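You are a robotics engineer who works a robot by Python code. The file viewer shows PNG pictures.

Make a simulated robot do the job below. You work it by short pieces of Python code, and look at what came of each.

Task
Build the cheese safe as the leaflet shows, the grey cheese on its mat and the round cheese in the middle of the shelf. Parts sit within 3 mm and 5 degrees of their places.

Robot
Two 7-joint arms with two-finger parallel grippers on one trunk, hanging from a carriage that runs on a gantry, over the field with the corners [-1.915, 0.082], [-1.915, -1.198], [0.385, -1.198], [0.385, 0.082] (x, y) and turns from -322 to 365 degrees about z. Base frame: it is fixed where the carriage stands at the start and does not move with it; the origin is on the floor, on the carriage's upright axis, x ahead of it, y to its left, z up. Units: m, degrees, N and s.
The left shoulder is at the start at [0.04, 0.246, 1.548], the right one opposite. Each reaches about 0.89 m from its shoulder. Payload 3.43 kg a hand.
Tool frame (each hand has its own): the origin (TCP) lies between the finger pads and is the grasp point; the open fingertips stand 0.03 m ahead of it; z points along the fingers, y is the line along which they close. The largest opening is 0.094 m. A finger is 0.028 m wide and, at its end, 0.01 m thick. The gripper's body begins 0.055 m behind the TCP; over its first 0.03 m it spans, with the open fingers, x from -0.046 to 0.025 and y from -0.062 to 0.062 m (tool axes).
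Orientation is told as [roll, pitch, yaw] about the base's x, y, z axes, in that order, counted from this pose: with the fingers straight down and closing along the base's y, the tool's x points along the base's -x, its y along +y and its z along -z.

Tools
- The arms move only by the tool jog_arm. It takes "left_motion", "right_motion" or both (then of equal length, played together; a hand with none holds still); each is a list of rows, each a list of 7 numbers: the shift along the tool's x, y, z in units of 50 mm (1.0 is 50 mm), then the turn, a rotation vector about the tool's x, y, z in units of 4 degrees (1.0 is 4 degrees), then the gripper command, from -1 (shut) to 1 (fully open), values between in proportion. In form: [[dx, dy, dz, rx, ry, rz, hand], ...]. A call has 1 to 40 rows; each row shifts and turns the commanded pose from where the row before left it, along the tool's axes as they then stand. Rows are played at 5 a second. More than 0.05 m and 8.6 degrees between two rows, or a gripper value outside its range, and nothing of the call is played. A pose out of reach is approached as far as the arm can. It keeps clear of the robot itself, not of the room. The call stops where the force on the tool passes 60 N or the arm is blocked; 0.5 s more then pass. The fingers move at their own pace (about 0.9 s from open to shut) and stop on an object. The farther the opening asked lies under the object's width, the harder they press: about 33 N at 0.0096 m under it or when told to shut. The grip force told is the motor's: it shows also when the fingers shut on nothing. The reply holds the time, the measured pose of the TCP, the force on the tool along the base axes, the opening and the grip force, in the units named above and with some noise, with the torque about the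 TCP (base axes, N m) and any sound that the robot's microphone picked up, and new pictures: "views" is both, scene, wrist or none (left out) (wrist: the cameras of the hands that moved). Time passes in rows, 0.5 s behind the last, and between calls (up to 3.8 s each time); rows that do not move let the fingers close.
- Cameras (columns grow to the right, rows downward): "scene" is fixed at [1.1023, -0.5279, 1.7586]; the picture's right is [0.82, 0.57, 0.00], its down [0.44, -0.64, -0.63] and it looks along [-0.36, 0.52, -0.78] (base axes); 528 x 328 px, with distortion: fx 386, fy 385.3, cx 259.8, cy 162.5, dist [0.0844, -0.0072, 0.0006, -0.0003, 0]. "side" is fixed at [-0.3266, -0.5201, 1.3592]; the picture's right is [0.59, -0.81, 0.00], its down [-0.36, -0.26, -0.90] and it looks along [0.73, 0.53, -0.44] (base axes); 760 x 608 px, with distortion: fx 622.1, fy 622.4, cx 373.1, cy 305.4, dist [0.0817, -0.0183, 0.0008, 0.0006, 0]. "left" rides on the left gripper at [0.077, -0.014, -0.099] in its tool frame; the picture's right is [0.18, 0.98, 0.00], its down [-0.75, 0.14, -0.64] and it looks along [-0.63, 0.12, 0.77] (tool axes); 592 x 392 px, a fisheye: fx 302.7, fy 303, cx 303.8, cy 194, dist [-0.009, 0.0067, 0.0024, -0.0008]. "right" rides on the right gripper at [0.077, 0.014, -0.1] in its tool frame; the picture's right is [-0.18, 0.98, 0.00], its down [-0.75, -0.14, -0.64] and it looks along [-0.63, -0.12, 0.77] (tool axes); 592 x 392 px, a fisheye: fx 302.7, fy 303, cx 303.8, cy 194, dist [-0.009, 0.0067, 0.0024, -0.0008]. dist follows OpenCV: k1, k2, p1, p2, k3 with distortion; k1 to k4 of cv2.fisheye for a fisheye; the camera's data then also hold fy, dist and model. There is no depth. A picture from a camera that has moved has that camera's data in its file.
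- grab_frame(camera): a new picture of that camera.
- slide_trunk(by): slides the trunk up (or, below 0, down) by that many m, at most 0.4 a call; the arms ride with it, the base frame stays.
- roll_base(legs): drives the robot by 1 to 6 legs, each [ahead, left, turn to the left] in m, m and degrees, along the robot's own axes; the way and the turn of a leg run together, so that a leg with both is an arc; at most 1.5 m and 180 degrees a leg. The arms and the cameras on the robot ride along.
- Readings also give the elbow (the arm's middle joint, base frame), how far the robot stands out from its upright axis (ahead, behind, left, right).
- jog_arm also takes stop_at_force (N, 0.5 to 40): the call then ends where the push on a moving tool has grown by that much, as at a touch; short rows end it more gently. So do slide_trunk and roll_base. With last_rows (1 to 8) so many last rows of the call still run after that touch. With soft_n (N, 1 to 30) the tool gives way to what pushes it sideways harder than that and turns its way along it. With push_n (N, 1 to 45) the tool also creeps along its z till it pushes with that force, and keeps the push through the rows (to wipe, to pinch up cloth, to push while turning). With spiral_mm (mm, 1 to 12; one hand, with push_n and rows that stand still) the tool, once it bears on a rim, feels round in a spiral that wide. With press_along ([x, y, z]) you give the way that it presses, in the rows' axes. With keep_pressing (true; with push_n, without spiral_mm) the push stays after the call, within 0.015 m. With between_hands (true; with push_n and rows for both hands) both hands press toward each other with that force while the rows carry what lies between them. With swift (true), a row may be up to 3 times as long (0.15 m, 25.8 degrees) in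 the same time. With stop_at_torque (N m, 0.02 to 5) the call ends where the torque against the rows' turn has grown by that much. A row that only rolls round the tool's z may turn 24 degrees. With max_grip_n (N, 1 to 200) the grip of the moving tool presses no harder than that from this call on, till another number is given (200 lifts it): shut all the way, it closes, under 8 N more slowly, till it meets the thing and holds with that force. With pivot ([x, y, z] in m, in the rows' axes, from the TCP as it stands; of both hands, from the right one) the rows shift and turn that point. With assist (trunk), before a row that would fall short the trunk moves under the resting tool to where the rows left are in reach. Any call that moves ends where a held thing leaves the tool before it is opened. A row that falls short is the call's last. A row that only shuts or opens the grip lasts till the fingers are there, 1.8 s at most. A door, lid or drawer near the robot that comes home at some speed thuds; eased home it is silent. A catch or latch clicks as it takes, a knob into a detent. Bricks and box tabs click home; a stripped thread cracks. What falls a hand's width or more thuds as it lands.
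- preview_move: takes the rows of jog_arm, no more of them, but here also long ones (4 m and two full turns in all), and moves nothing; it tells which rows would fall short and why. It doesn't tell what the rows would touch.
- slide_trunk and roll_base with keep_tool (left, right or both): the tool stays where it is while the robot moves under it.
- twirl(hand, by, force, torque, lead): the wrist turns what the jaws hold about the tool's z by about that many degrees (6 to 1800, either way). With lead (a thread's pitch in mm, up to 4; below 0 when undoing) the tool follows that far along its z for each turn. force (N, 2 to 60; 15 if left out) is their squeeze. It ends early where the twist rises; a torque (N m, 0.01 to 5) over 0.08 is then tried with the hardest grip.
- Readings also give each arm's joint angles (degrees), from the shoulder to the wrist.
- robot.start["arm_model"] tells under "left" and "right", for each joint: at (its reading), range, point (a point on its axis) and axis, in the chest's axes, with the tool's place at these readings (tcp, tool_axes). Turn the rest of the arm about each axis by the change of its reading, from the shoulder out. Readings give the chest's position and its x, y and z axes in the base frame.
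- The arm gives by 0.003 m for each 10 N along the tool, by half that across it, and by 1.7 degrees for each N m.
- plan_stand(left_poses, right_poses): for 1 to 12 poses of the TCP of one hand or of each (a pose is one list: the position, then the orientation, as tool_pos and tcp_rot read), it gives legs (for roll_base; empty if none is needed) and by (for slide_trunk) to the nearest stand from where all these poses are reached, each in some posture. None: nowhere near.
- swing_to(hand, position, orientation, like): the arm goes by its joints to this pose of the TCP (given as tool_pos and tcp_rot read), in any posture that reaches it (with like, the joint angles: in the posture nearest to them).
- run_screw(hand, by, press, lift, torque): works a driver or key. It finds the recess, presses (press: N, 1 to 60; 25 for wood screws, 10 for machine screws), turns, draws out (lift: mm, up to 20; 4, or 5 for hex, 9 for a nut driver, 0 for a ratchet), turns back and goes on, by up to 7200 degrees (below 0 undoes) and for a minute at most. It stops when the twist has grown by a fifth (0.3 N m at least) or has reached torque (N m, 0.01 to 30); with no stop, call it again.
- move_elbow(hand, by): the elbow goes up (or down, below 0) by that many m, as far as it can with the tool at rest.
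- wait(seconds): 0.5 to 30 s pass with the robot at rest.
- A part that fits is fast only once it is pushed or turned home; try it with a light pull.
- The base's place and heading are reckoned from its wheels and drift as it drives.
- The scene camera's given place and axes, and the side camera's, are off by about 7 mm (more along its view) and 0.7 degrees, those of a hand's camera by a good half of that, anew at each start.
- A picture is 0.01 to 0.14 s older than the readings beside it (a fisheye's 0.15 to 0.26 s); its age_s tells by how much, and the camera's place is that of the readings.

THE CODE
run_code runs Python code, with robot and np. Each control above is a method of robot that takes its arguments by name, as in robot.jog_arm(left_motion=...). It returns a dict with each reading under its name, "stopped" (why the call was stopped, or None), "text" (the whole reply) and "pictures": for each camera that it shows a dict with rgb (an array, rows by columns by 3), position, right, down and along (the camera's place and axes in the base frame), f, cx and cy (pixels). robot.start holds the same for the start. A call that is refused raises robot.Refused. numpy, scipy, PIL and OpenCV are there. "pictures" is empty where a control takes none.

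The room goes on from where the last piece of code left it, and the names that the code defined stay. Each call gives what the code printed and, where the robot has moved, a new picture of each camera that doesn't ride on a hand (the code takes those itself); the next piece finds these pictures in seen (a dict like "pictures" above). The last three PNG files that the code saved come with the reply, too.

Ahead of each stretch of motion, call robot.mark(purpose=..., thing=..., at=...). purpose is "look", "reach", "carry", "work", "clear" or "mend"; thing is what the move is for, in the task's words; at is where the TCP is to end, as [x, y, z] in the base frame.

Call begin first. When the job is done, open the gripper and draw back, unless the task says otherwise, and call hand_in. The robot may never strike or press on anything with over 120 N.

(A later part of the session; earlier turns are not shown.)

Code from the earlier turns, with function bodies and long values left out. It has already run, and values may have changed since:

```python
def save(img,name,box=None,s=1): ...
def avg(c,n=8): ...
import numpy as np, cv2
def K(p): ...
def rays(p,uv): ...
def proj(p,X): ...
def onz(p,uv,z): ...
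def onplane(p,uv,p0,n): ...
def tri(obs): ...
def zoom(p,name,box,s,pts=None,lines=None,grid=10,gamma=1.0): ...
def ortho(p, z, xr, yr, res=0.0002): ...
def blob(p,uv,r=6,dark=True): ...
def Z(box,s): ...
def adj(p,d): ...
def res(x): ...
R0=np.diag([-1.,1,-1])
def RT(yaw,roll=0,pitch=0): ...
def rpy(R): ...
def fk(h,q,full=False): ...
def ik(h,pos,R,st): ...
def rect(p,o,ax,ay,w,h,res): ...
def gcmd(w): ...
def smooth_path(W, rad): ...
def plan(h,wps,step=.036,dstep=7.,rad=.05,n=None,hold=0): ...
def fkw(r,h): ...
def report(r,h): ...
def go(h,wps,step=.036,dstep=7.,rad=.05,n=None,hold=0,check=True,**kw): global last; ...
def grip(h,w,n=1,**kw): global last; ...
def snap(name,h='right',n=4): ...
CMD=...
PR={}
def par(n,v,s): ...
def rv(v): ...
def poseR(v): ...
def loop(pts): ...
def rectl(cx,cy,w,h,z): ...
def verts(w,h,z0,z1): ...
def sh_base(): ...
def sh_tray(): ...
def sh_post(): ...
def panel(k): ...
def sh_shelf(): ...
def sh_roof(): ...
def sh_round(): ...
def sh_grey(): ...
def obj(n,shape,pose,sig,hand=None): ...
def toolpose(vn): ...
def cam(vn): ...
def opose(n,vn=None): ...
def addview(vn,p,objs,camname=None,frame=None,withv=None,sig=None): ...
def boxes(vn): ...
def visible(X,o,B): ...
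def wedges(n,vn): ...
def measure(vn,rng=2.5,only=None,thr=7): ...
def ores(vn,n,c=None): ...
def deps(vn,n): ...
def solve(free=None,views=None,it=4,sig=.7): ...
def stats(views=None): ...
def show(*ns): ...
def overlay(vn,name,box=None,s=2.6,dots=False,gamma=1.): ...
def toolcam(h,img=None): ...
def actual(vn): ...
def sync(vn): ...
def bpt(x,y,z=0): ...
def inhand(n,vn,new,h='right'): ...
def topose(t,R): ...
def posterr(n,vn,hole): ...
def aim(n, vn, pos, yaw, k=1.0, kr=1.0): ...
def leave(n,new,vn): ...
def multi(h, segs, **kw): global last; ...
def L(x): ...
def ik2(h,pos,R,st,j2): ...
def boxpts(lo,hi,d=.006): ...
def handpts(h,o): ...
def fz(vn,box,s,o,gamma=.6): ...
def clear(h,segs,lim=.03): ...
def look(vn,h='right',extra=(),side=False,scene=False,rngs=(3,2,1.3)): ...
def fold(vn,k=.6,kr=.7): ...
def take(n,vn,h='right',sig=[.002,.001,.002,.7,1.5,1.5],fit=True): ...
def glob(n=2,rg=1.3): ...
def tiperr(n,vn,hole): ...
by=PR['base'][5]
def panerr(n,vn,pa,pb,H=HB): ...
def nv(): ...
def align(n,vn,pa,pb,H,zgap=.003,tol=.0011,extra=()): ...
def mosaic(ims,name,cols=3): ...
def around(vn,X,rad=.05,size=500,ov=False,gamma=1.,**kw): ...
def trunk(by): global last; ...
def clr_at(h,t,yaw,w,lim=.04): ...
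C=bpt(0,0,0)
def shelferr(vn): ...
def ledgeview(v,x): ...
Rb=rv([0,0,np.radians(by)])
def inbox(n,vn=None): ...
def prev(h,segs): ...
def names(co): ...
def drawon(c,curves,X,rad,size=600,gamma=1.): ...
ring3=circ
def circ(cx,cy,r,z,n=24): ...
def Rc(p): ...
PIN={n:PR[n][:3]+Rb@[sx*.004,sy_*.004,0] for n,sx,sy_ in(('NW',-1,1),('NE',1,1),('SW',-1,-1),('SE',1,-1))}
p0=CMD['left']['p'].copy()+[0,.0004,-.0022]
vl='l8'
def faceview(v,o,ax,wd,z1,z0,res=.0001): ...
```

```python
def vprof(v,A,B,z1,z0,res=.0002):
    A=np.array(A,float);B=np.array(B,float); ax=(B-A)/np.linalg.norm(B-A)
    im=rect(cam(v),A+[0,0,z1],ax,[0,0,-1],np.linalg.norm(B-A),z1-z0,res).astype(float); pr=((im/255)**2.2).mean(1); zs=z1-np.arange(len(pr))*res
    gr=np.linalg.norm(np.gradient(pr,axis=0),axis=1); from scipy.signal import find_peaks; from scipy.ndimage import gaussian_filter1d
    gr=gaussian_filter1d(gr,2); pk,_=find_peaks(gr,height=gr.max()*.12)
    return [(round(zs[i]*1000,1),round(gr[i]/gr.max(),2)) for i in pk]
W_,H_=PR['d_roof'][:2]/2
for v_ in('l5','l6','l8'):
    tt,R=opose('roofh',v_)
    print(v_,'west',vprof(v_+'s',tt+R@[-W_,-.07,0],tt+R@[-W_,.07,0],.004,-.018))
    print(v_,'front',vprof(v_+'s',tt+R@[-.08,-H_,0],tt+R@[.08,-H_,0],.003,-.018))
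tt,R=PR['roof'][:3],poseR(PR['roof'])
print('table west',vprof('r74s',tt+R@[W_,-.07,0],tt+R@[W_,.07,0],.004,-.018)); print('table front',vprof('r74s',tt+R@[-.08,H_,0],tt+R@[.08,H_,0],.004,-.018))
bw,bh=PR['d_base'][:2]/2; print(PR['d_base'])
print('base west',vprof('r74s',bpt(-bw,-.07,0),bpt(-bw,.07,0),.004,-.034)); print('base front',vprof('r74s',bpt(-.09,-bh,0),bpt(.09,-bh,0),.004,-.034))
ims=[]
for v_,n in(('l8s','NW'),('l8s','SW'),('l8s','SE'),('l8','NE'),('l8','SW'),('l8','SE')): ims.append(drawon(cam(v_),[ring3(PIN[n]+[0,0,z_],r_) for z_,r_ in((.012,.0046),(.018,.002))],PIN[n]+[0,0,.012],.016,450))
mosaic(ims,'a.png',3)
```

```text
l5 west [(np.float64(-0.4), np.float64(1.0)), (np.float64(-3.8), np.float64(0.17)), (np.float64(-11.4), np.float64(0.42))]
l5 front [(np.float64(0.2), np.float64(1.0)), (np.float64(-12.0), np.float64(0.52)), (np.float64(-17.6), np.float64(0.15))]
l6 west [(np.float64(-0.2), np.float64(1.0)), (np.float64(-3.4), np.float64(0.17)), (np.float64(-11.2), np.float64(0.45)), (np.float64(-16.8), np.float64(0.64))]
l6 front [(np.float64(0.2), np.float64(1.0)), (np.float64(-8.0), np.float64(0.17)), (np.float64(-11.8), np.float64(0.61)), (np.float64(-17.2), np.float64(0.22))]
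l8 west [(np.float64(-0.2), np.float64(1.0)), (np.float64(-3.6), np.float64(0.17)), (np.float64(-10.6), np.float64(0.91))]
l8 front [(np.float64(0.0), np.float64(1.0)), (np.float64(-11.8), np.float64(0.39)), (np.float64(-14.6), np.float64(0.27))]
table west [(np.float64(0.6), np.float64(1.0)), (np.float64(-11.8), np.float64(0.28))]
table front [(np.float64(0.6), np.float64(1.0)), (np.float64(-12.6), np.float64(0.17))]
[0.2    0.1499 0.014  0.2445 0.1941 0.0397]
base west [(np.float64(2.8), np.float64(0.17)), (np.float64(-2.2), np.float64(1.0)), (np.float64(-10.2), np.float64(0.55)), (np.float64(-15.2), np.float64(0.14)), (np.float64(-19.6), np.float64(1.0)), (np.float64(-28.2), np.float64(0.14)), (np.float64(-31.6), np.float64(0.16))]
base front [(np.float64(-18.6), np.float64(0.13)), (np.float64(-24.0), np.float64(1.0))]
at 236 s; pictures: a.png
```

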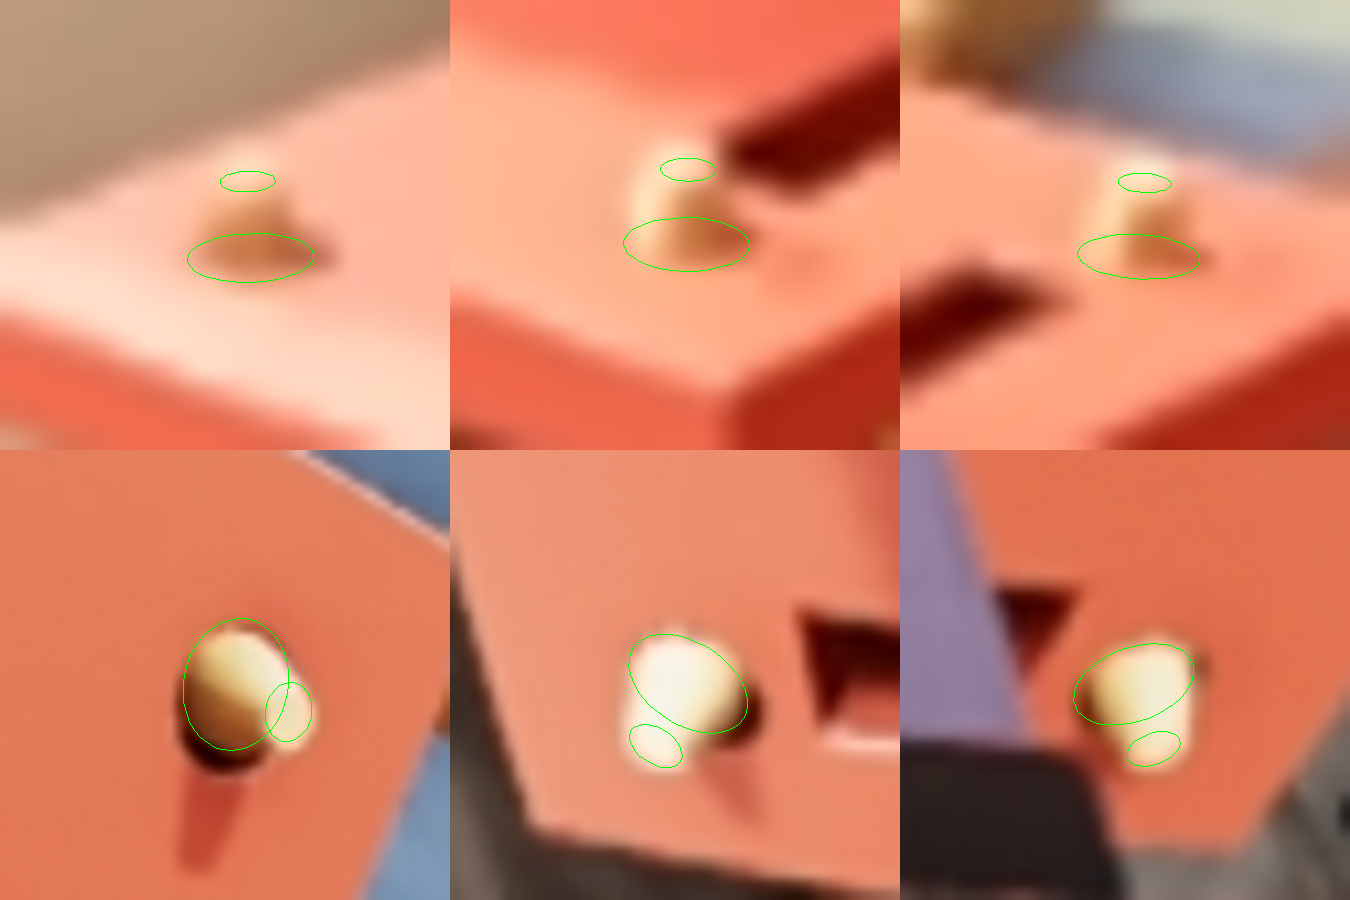

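```python
leave('roofh','roofP',vl)
p0=CMD['left']['p'].copy(); park=[.13,.03,1.12]
segs=[dict(wps=[(p0+[0,0,.03],None,.062)],n=2),dict(wps=[(p0+[0,0,.085],None,.075),(park,None,.094)],step=.036,rad=.04)]
robot.mark(purpose='clear',thing='roof',at=L(park))
grip('left',.055,1)
clear('left',segs)
multi('left',segs)
vn=nv(); look(vn,extra=['front','roofP'],side=True,scene=True); inbox('roofP')
overlay(vn,'a.png',None,2); overlay(vn+'s','b.png',(290,150,520,410),4); overlay(vn+'c','c.png',(125,65,405,225),4.5)
```

```text
t 237.2 stop: None | cmd [0.4853 0.0097 1.0113] [ -0.3451  -0.1455 -95.471 ] | d(mm) [ 1.1 -0.9  1.5] [-0.2, -0.3, -95.3] F [0.7, -0.2, -0.5] T [0.02, -0.01, 0.02] open 0.0552 0.0
   q [65.4, -13.8, -111.8, 62.0, -65.5, -13.9, -19.2] chest z 1.5466 ['left_mean force: [-0.17, 0.06, -0.8]', 'right_mean force: [0.16, -0.15, 0.24]', "left joints allow a turn about the tool's z of: [170.0, -230.0]"]
rows 16 clearances: hand-roofP 13mm@0.5
t 240.9 stop: None | cmd [0.13 0.03 1.12] [ -0.3451  -0.1455 -95.471 ] | d(mm) [ 1.6 -1.2 -2.7] [-0.1, -0.3, -95.5] F [-0.1, -0.5, 0.8] T [0.02, 0.06, 0.0] open 0.0932 0.1
   q [83.6, 46.7, -113.0, 111.1, -65.7, -13.6, -34.4] chest z 1.5463 ["left joints allow a turn about the tool's z of: [140.0, -210.0]"]
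r75 cam-cmd [ 0.6 -0.   1.1] read-cmd [1.3 0.8 0.8] fk-cmd [ 0.9 -0.6  1.6] rpy [   0.01    0.21 -179.54]
r75 80 med 0.33 | r75s 500 med 0.15 | r75c 446 med 0.12 | 
actual [0.9568 0.1586 1.0608] [  -0.02    0.23 -179.53] minus cmd [1.2 1.  0.8] [-0.02  0.23  0.22] dv [ 0.3  0.9 -0.3] [ 0.03 -0.02  0.01]
front [0.9556 0.1575 0.9865 1.6455 0.0947 0.2295] +- [0.     0.0001 0.0001 0.0311 0.0243 0.0207]
roofP [ 0.4855  0.0093  0.9697  0.1309 -0.2532 -5.5203] +- [0.0003 0.0003 0.0002 0.1029 0.0878 0.155 ]
roofP in box frame [  0.3  -0.5 163. ] [ 0.15 -0.24 -0.11]
at 241 s; pictures: scene, side, a.png, b.png, c.png
```

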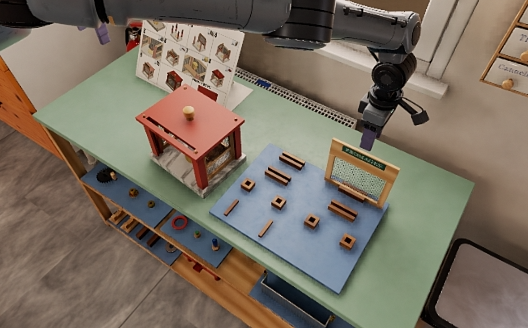

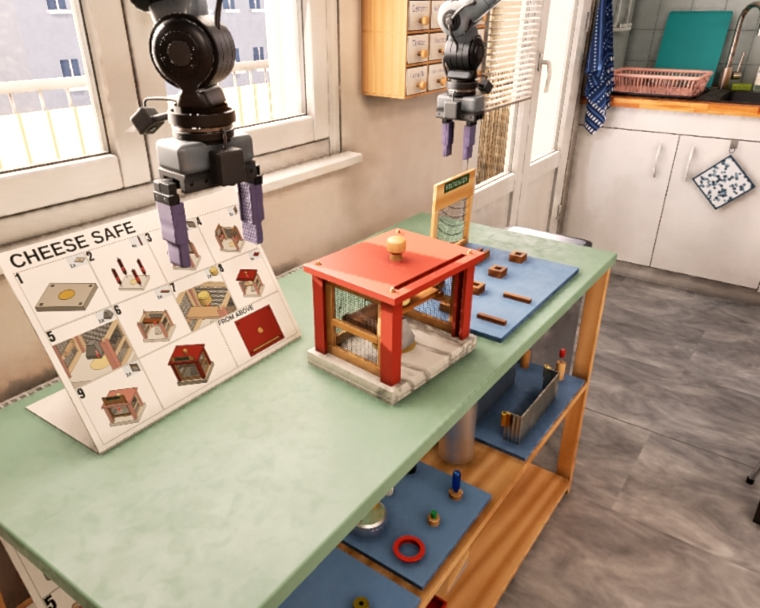

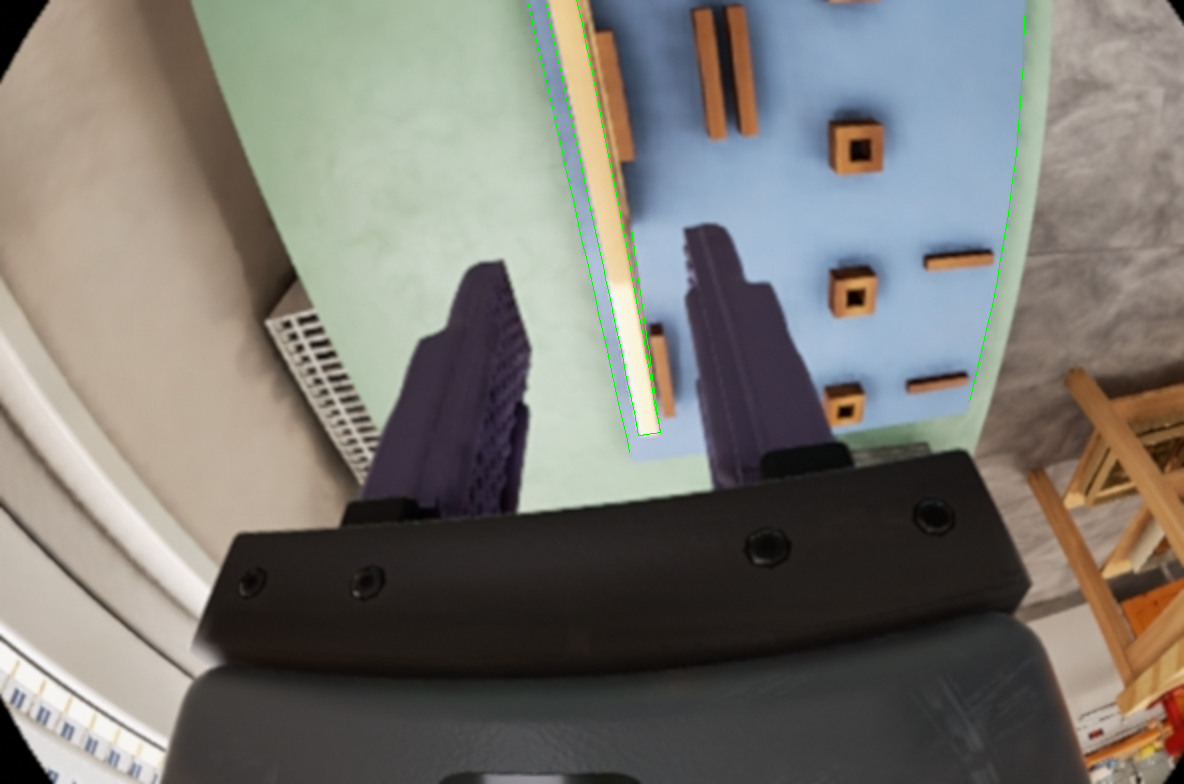

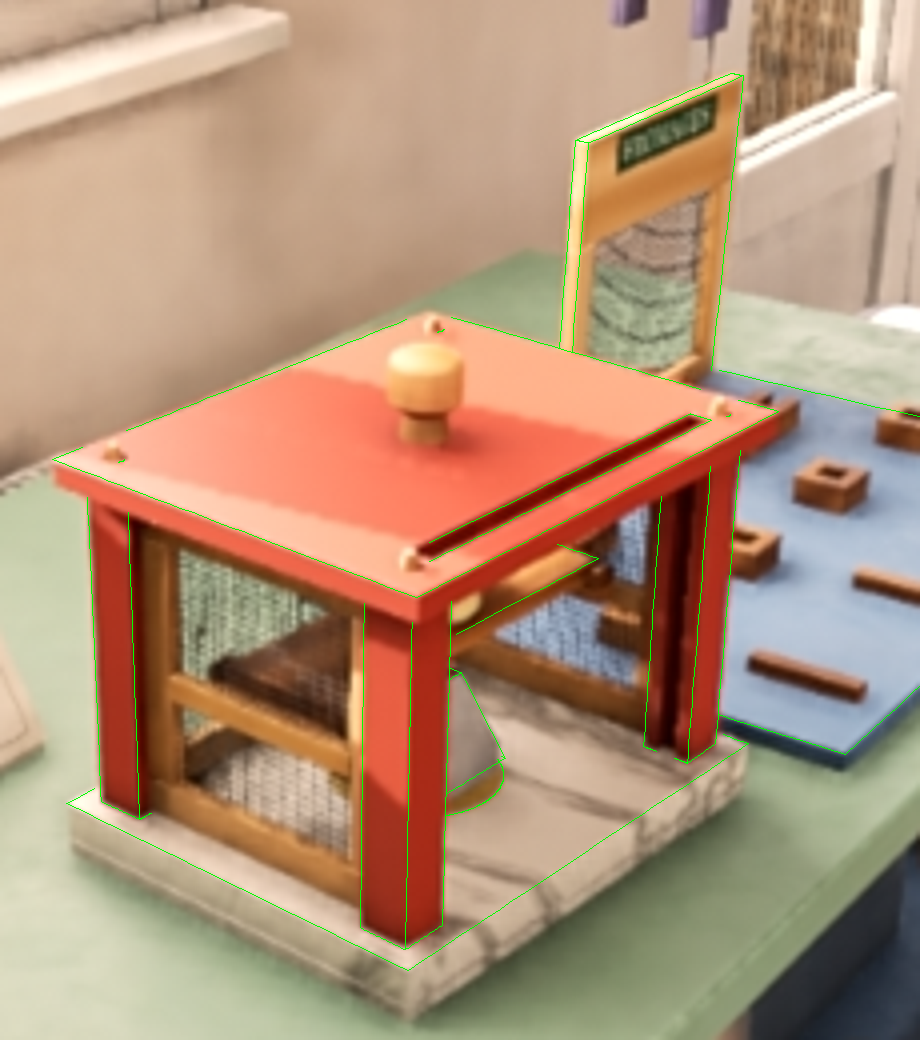

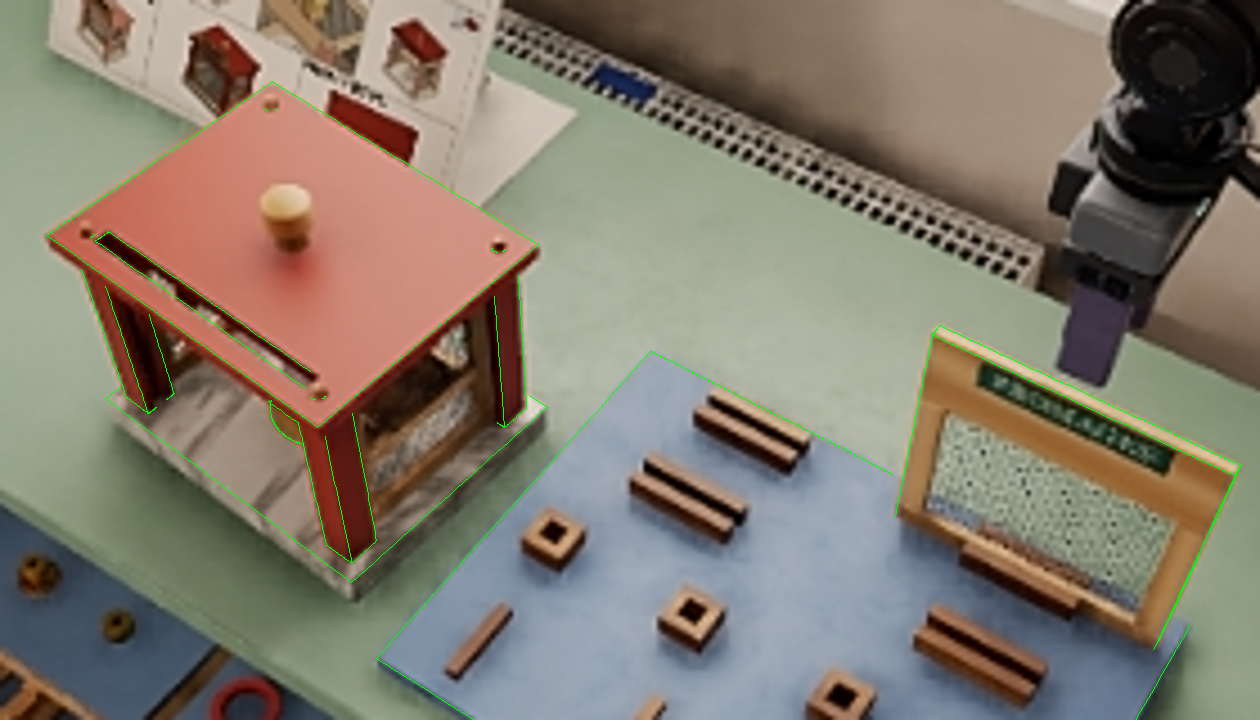

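```python
fold(vn,.5,.5)
FP=PR['front'].copy(); Rf_=poseR(FP); ag=rpy(Rf_@rv([0,0,np.pi])@R0); ag[2]%=360; tg=FP[:3]+Rf_@[0,0,.0078]; print(tg,ag)
robot.mark(purpose='reach',thing='front panel',at=L(tg))
multi('right',[dict(wps=[(tg,ag,.028)],step=.023,hold=2)])
vn=nv(); look(vn,extra=['front'],side=True,scene=True)
ta,aa=actual(vn); print(Rf_.T@(ta-PR['front'][:3])*1000, aa)
overlay(vn,'a.png',None,2); overlay(vn+'s','b.png',(400,120,520,260),7)
```

```text
[0.9556 0.1573 0.9943] [ -1.6459  -0.0881 180.2308]
t 242.4 stop: None | cmd [0.9556 0.1573 0.9943] [ -1.6459  -0.0881 180.2308] | d(mm) [-0.4 -0.5 -0.4] [-1.9, 0.1, -179.6] F [1.1, 0.5, -0.5] T [0.01, -0.02, 0.0] open 0.0292 0.1
   q [62.3, 39.0, -114.2, 22.3, -48.0, 26.4, -0.2] chest z 1.5464 ['left_mean force: [-0.46, 0.39, 0.11]', 'right_mean force: [-0.17, 0.42, -0.34]', "right joints allow a turn about the tool's z of: [170.0, -200.0]"]
r76 cam-cmd [-0.1 -1.1 -0.4] read-cmd [-0.4 -0.5 -0.4] fk-cmd [0.4 0.  1.9] rpy [  -1.91    0.01 -179.55]
r76 40 med 0.22 | r76s 488 med 0.14 | r76c 417 med 0.13 | 
actual [0.9555 0.1572 0.9952] [  -1.86    0.01 -179.52] minus cmd [-0.1 -0.   0.9] [-0.21  0.1   0.24] dv [-0.   0.5  0.5] [-0.05  0.    0.02]
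front [0.9556 0.1575 0.9865 1.6554 0.0927 0.2238] +- [0.     0.     0.0001 0.0293 0.0241 0.0202]
[-0.0658  0.0105  8.7124] [  -1.86      0.0109 -179.5242]
at 242 s; pictures: scene, side, a.png, b.png
```

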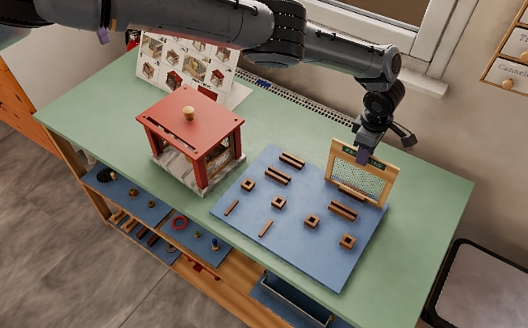

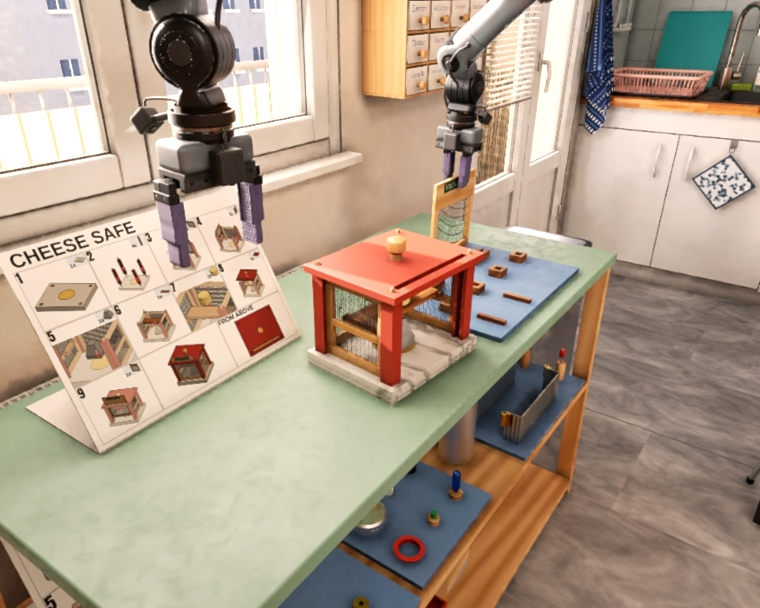

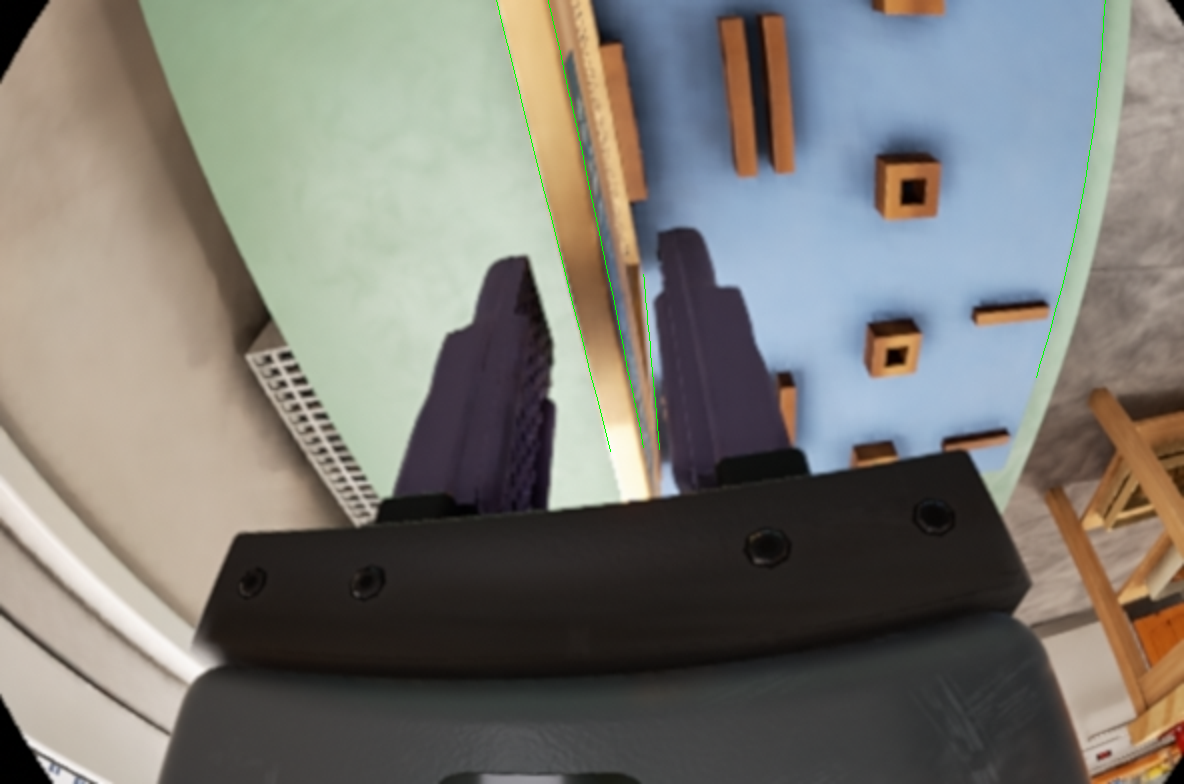

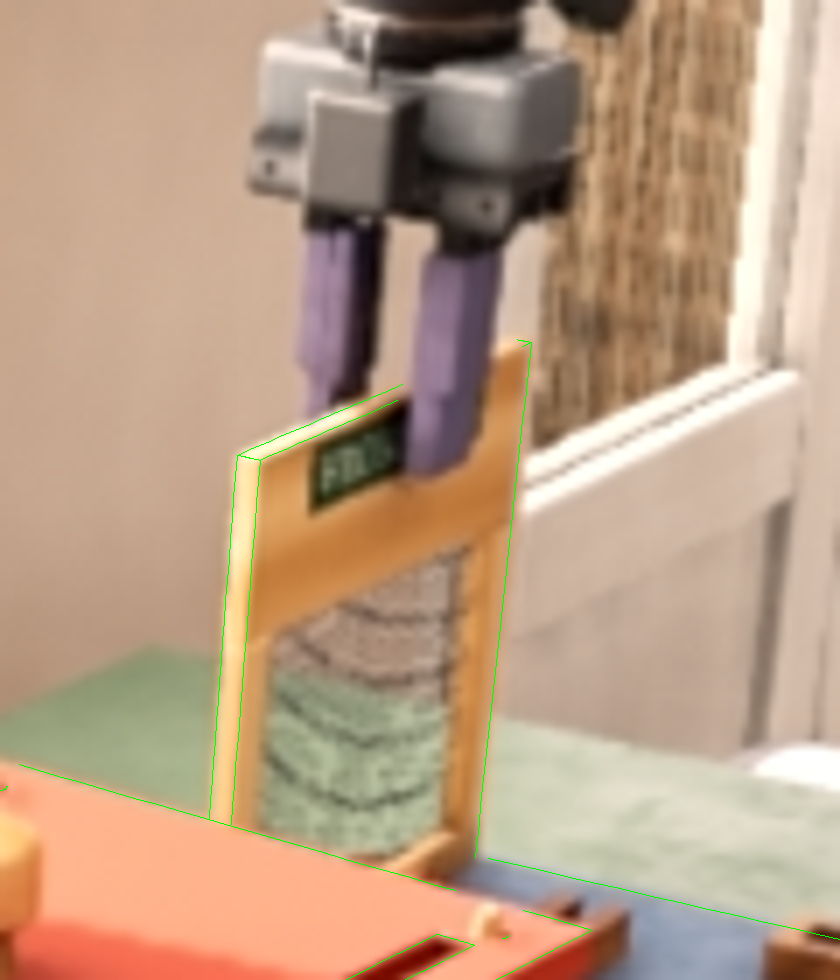

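```python
grip('right',0.,1,max_grip_n=200)
vn=nv(); look(vn,side=True,scene=True)
overlay(vn,'a.png',None,2); overlay(vn+'s','b.png',(400,120,520,260),7); overlay(vn+'c','c.png',(310,110,420,220),8)
take('front',vn,'right',sig=[.0007,.0007,.0007,.7,.5,.7])
HF=PR['front'][2]-.7915; print(HF)
tr_,Rr_=opose('roofP'); SL=tr_+Rr_@[0,-PR['d_roof'][7],0]; GM=(PR['SW'][:3]+PR['SE'][:3])/2
print('slot',SL,(Rb.T@(SL-C)*1000).round(1),'grooves',GM,(Rb.T@(GM-C)*1000).round(1), np.degrees(np.arctan2(*(PR['SE'][:2]-PR['SW'][:2])[::-1])))
fold(vn,.5,.5); p0=CMD['right']['p'].copy()
t,a=aim('fronth',None,[SL[0],SL[1],SL[2]+HF+.014],by); print(t,a)
fcarry=[dict(wps=[(p0+Rf_@[0,0,.03],)],n=3),dict(wps=[([p0[0]-.01,p0[1]-.01,1.08],),([.76,-.01,1.205],a),([t[0]+.003,t[1],1.205],a),(t,a)],step=.028,rad=.03,hold=2)]
clear('right',fcarry); prev('right',fcarry)
```

```text
t 243.3 stop: None | cmd [0.9556 0.1573 0.9943] [ -1.6459  -0.0881 180.2308] | d(mm) [-0.4 -0.8 -0.5] [-1.8, 0.1, -179.6] F [1.2, 0.0, 0.8] T [-0.06, 0.0, -0.03] open 0.007 33.2
   q [62.3, 39.0, -114.3, 22.3, -48.1, 26.4, -0.2] chest z 1.5463 ['left_mean force: [-0.27, 0.13, -0.03]', 'right_mean force: [-0.08, -0.13, 0.14]', "right joints allow a turn about the tool's z of: [170.0, -200.0]"]
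r77 cam-cmd [-0.  -1.4 -0.5] read-cmd [-0.4 -0.8 -0.5] fk-cmd [ 0.8 -0.8  1.8] rpy [  -1.86    0.03 -179.57]
r77 14 med 0.29 | r77s 487 med 0.15 | r77c 417 med 0.13 | 
actual [0.9557 0.1566 0.9943] [  -1.89    0.03 -179.57] minus cmd [ 0.1 -0.7  0.1] [-0.24  0.12  0.2 ] dv [-0.   0.3 -0.2] [ 0.03  0.   -0.  ]
in hand [  0.0002  -0.0004  -0.0079   0.2317  -0.0988 179.9964]
0.19500486560696417
slot [ 0.4782 -0.0656  0.9695] [  0.1 -75.7 162.8] grooves [ 0.4777 -0.0651  0.9576] [ -0.4 -75.3 150.9] -5.2553807202190175
[ 0.4783 -0.0661  1.1864] [ -0.2317   0.0988 174.5963]
rows 30 clearances: held-tray 0mm@0.5, held-table 7mm@0.5, held-roofP 11mm@28, held-SE 6mm@28, held-SW 7mm@28, held-sideW 24mm@28, held-sideE 24mm@28
30 every row is in reach
at 243 s; pictures: scene, side, a.png, b.png, c.png
```

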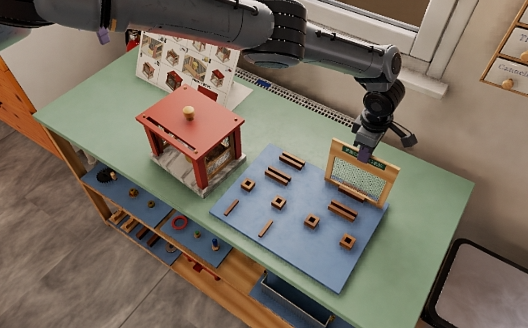

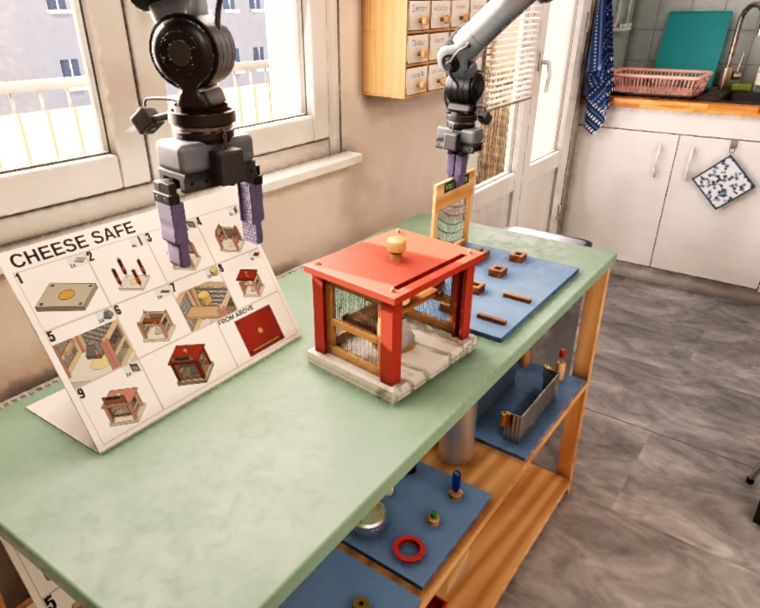

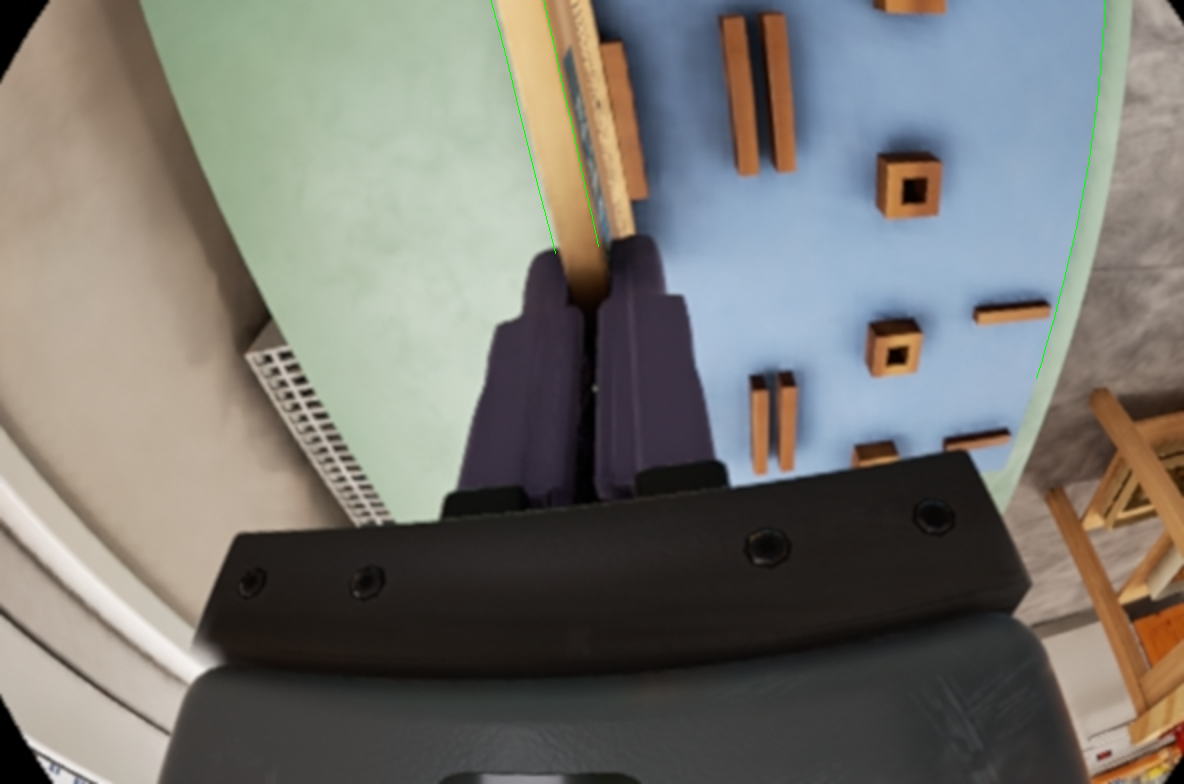

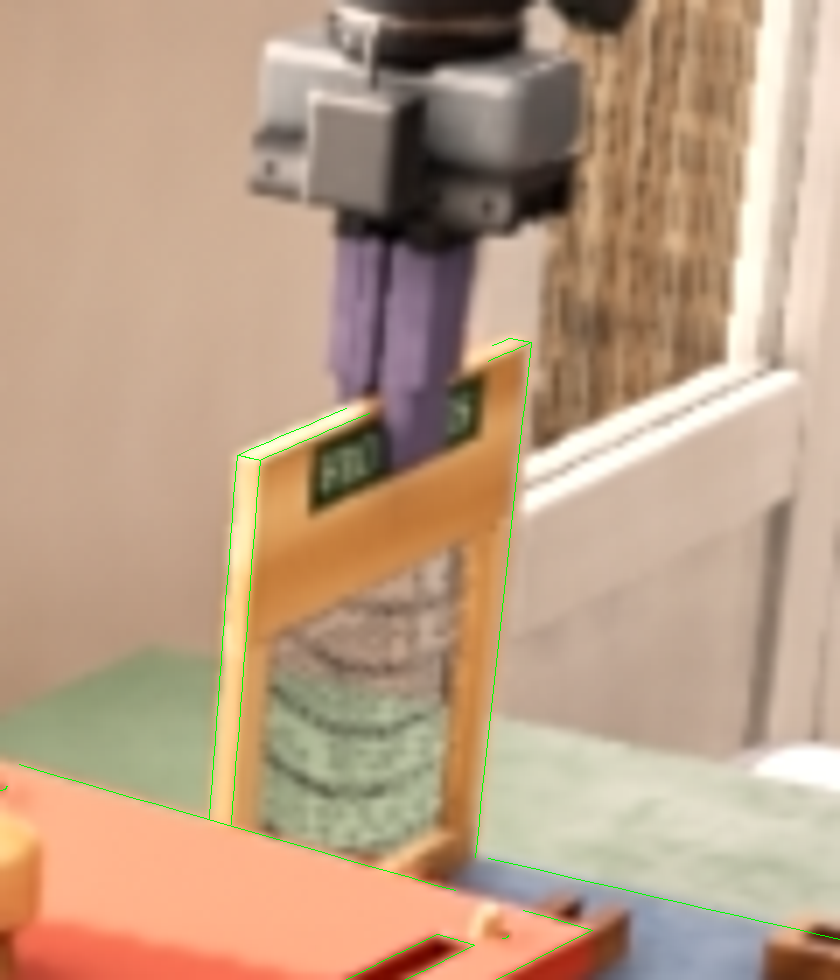

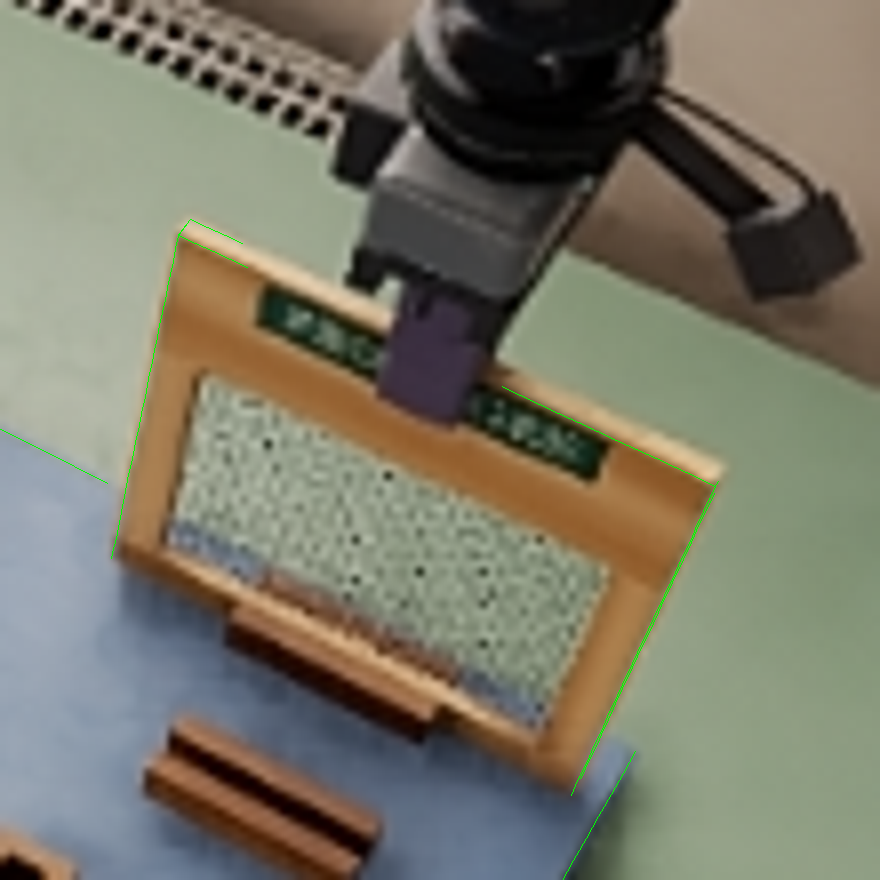

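```python
fcarry=[dict(wps=[(p0+Rf_@[0,0,.03],)],n=3),dict(wps=[([p0[0]-.01,p0[1]-.01,1.08],),([.75,-.045,1.205],a),([t[0]+.003,t[1],1.205],a),(t,a)],step=.028,rad=.04,hold=2)]
c=clear('right',fcarry); tx=prev('right',fcarry)
if 'every row' in tx:
    robot.mark(purpose='carry',thing='front panel',at=L([t[0],t[1],C[2]+HF+.008]))
    multi('right',fcarry)
    vn=nv(); look(vn,extra=['fronth','roofP'],side=True,scene=True,rngs=(4,3,2,1.3)); inbox('roofP'); inbox('fronth',vn); e=panerr('fronth',vn,'SW','SE',HF)
    overlay(vn,'a.png',None,2); overlay(vn+'s','b.png',(350,70,520,330),4.5); overlay(vn+'c','c.png',(100,20,260,180),6)
```

```text
rows 30 clearances: held-tray 0mm@0.5, held-table 7mm@0.5, held-roofP 11mm@28, held-SE 6mm@28, held-SW 7mm@28, held-sideW 24mm@28, held-sideE 24mm@28
30 every row is in reach
t 249.5 stop: None | cmd [ 0.4783 -0.0661  1.1864] [ -0.2317   0.0988 174.5963] | d(mm) [-1.6  3.   1.1] [-0.1, 0.0, 174.7] F [-0.4, -0.2, -1.9] T [-0.03, 0.03, -0.03] open 0.0069 32.6
   q [94.8, 24.6, -115.4, 130.9, -69.2, -11.7, 109.8] chest z 1.547 ['left_mean force: [0.24, -0.01, 0.06]', 'right_mean force: [-0.36, 0.28, -1.39]', "right joints allow a turn about the tool's z of: [60.0, -290.0]"]
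r78 cam-cmd [-0.3  2.7  0.4] read-cmd [-1.6  3.   1.1] fk-cmd [-1.2  2.7  2.3] rpy [ -0.11   0.08 174.64]
r78 61 med 0.3 | r78s 500 med 0.15 | r78c 407 med 0.15 | 
actual [ 0.4772 -0.0631  1.1875] [ -0.12   0.08 174.64] minus cmd [-1.1  3.   1.1] [ 0.11 -0.01  0.04] dv [-0.1  0.2 -0.2] [ 0.01 -0.01 -0.01]
fronth [  0.0008   0.0001  -0.0075   0.2773  -0.5453 179.9914] +- [0.0004 0.0002 0.0004 0.1303 0.1615 0.115 ]
roofP [ 0.4854  0.0092  0.9698  0.1193 -0.2531 -5.5242] +- [0.0002 0.0001 0.0001 0.0511 0.0464 0.0732]
roofP in box frame [  0.2  -0.5 163. ] [ 0.14 -0.24 -0.12]
fronth in box frame [ -1.9 -73.3 373.3] [-0.15  0.46  0.04]
{'along': -3.0, 'latA': 1.6, 'latB': 1.2, 'z': 27.4, 'topal': -1.4, 'toplat': 1.9, 'span': 199.9}
at 250 s; pictures: scene, side, a.png, b.png, c.png
```

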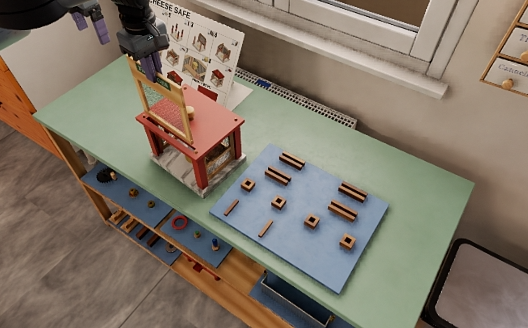

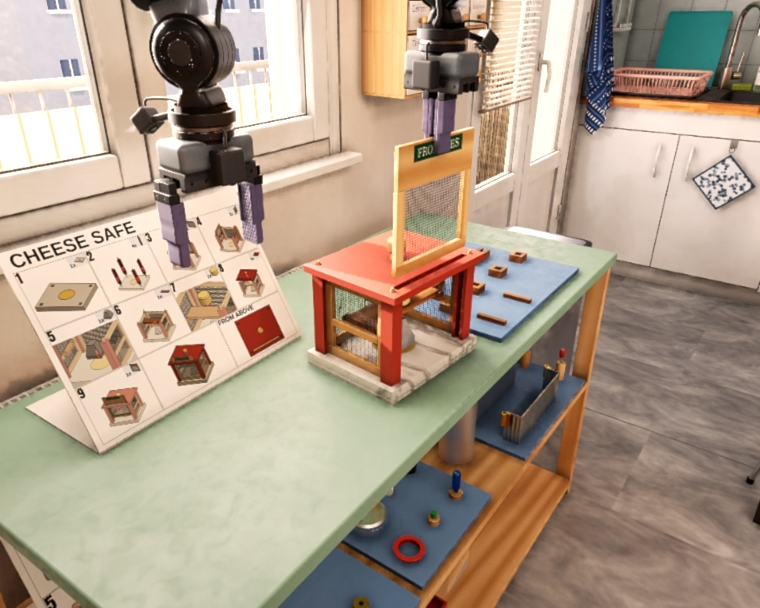

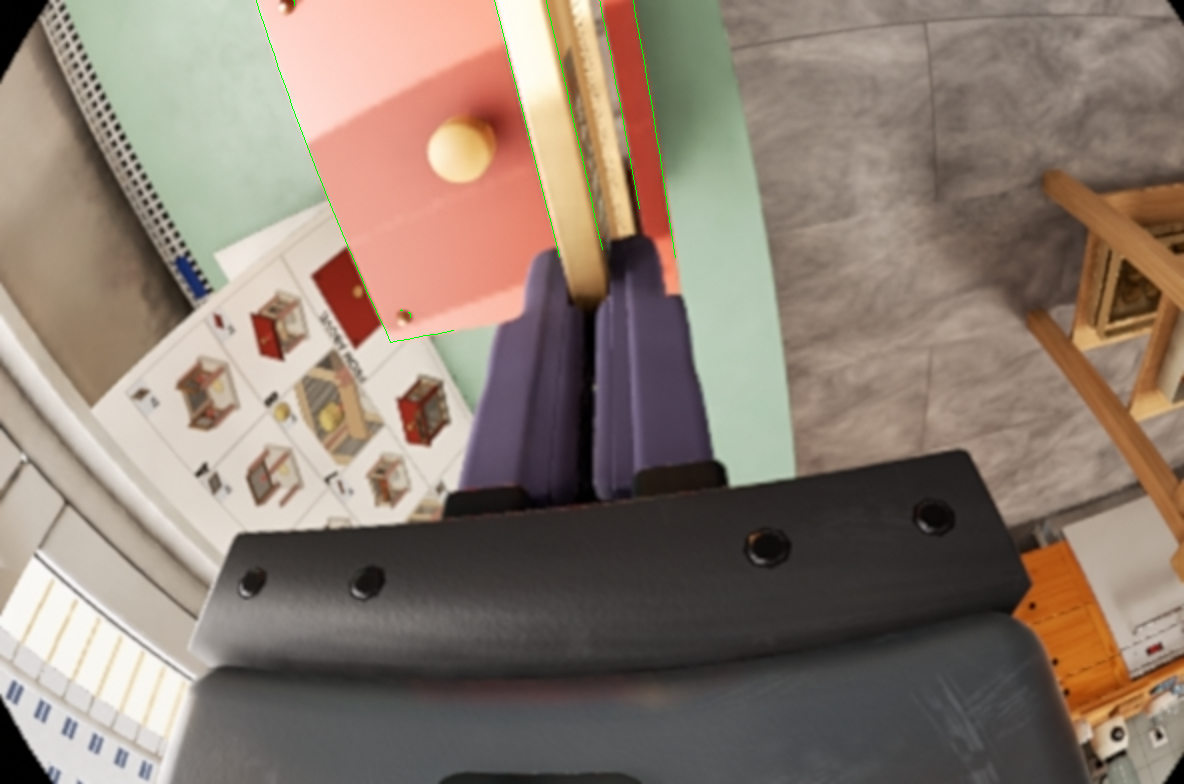

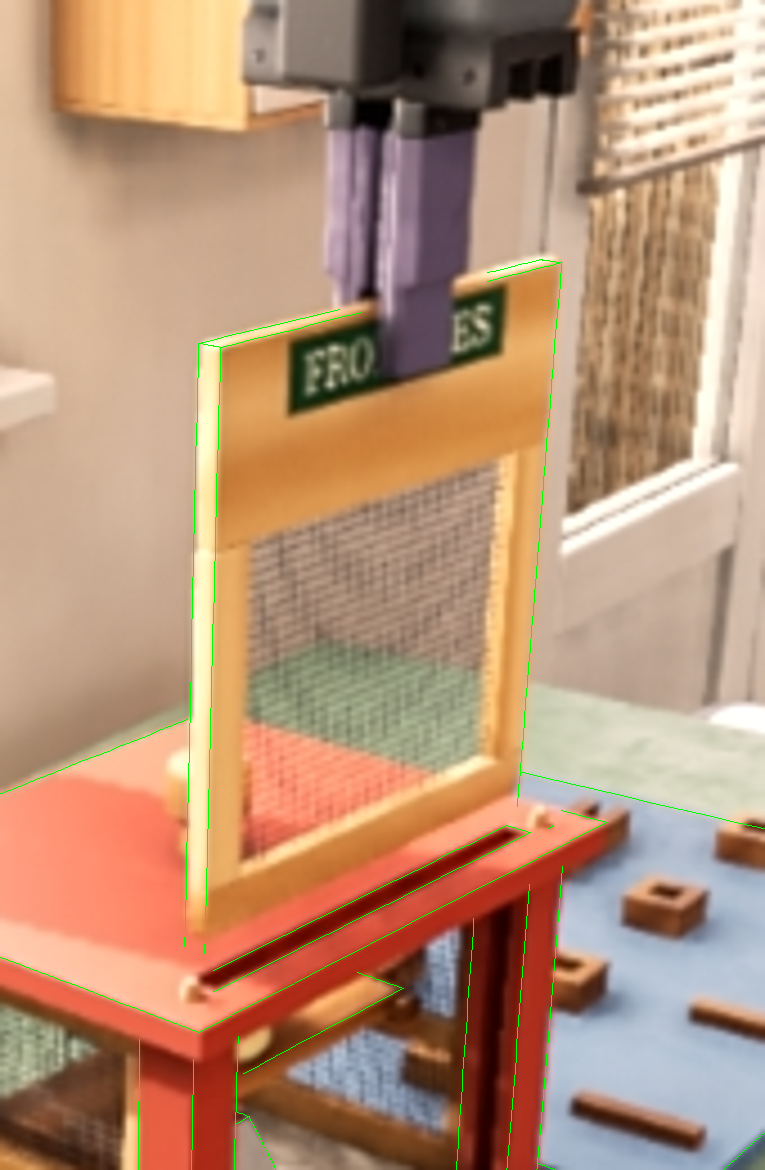

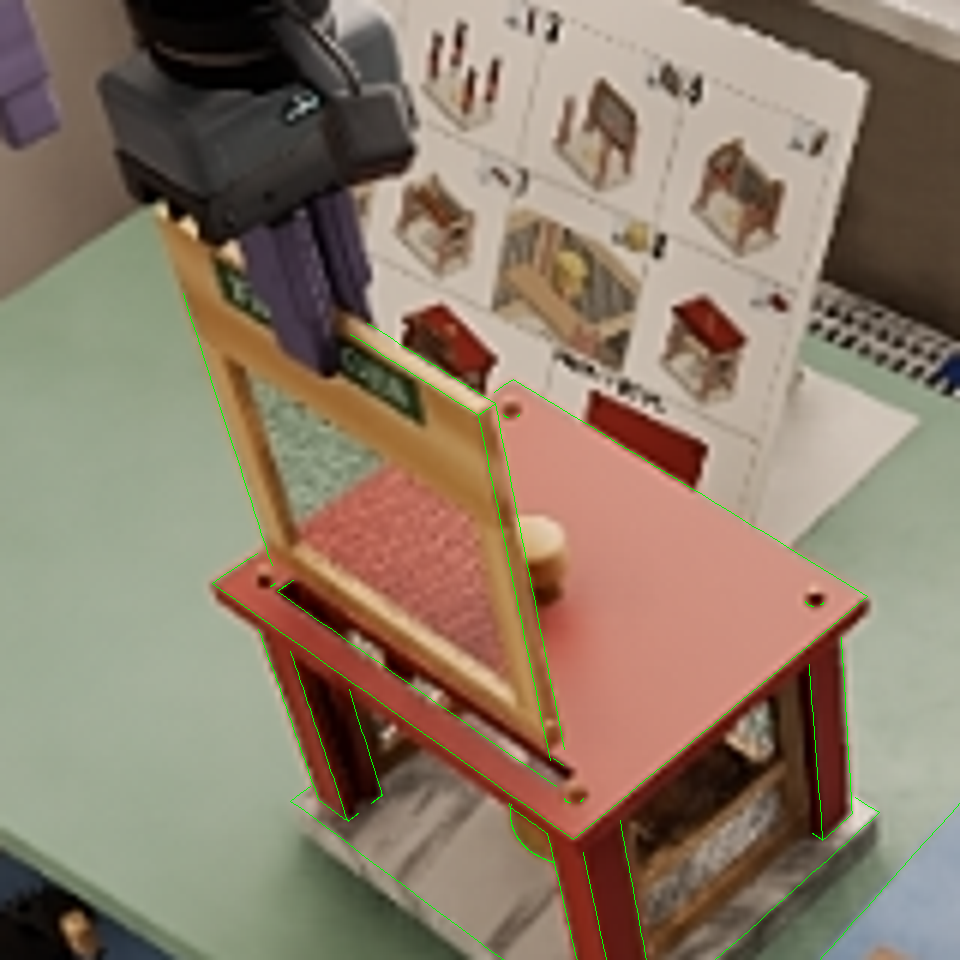

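```python
fold(vn,[.65,.65,.8],.5)
TM=(SL+GM)/2
t,a=aim('fronth',None,[TM[0],TM[1],SL[2]+HF+.0045],by); a=CMD['right']['a']+.8*(a-CMD['right']['a']); print(t,a)
multi('right',[dict(wps=[(t,a)],n=2,hold=2)])
vn=nv(); look(vn,extra=['fronth','roofP'],side=True,scene=True); inbox('fronth',vn); e=panerr('fronth',vn,'SW','SE',HF)
overlay(vn,'a.png',(220,0,380,160),6); overlay(vn+'s','b.png',(380,220,490,310),10); overlay(vn+'c','c.png',(130,90,220,170),11)
```

```text
[ 0.4787 -0.0654  1.1765] [ -0.2573   0.4546 174.6034]
t 250.4 stop: None | cmd [ 0.4787 -0.0654  1.1765] [ -0.2573   0.4546 174.6034] | d(mm) [ 0.7 -0.6  1.3] [-0.4, 0.5, 174.6] F [0.7, 0.0, -0.9] T [-0.01, -0.02, -0.05] open 0.0069 33.3
   q [93.4, 24.0, -116.5, 130.3, -69.0, -13.7, 109.7] chest z 1.547 ['left_mean force: [-0.24, -0.04, -0.21]', 'right_mean force: [-0.42, 0.29, -1.45]', "right joints allow a turn about the tool's z of: [60.0, -290.0]"]
r79 cam-cmd [ 0.9 -1.8 -0.7] read-cmd [ 0.7 -0.6  1.3] fk-cmd [ 0.3 -0.6  1. ] rpy [ -0.42   0.48 174.59]
r79 58 med 0.19 | r79s 462 med 0.16 | r79c 401 med 0.16 | 
actual [ 0.4789 -0.066   1.1766] [ -0.39   0.5  174.58] minus cmd [ 0.3 -0.6  0.1] [-0.13  0.04 -0.02] dv [-0.4  0.4 -0.4] [-0.03 -0.01 -0.01]
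fronth [  0.0013   0.0003  -0.0071   0.1244  -0.3001 179.9884] +- [0.0003 0.0001 0.0002 0.081  0.1087 0.076 ]
roofP [ 0.4854  0.0092  0.9697  0.1433 -0.2487 -5.5058] +- [0.0001 0.0001 0.0001 0.0443 0.0432 0.063 ]
fronth in box frame [ -0.3 -76.3 362.8] [ 0.26 -0.2  -0.02]
{'along': 0.8, 'latA': 0.1, 'latB': -0.4, 'z': 16.9, 'topal': 0.1, 'toplat': -1.0, 'span': 199.9}
at 250 s; pictures: scene, side, a.png, b.png, c.png
```

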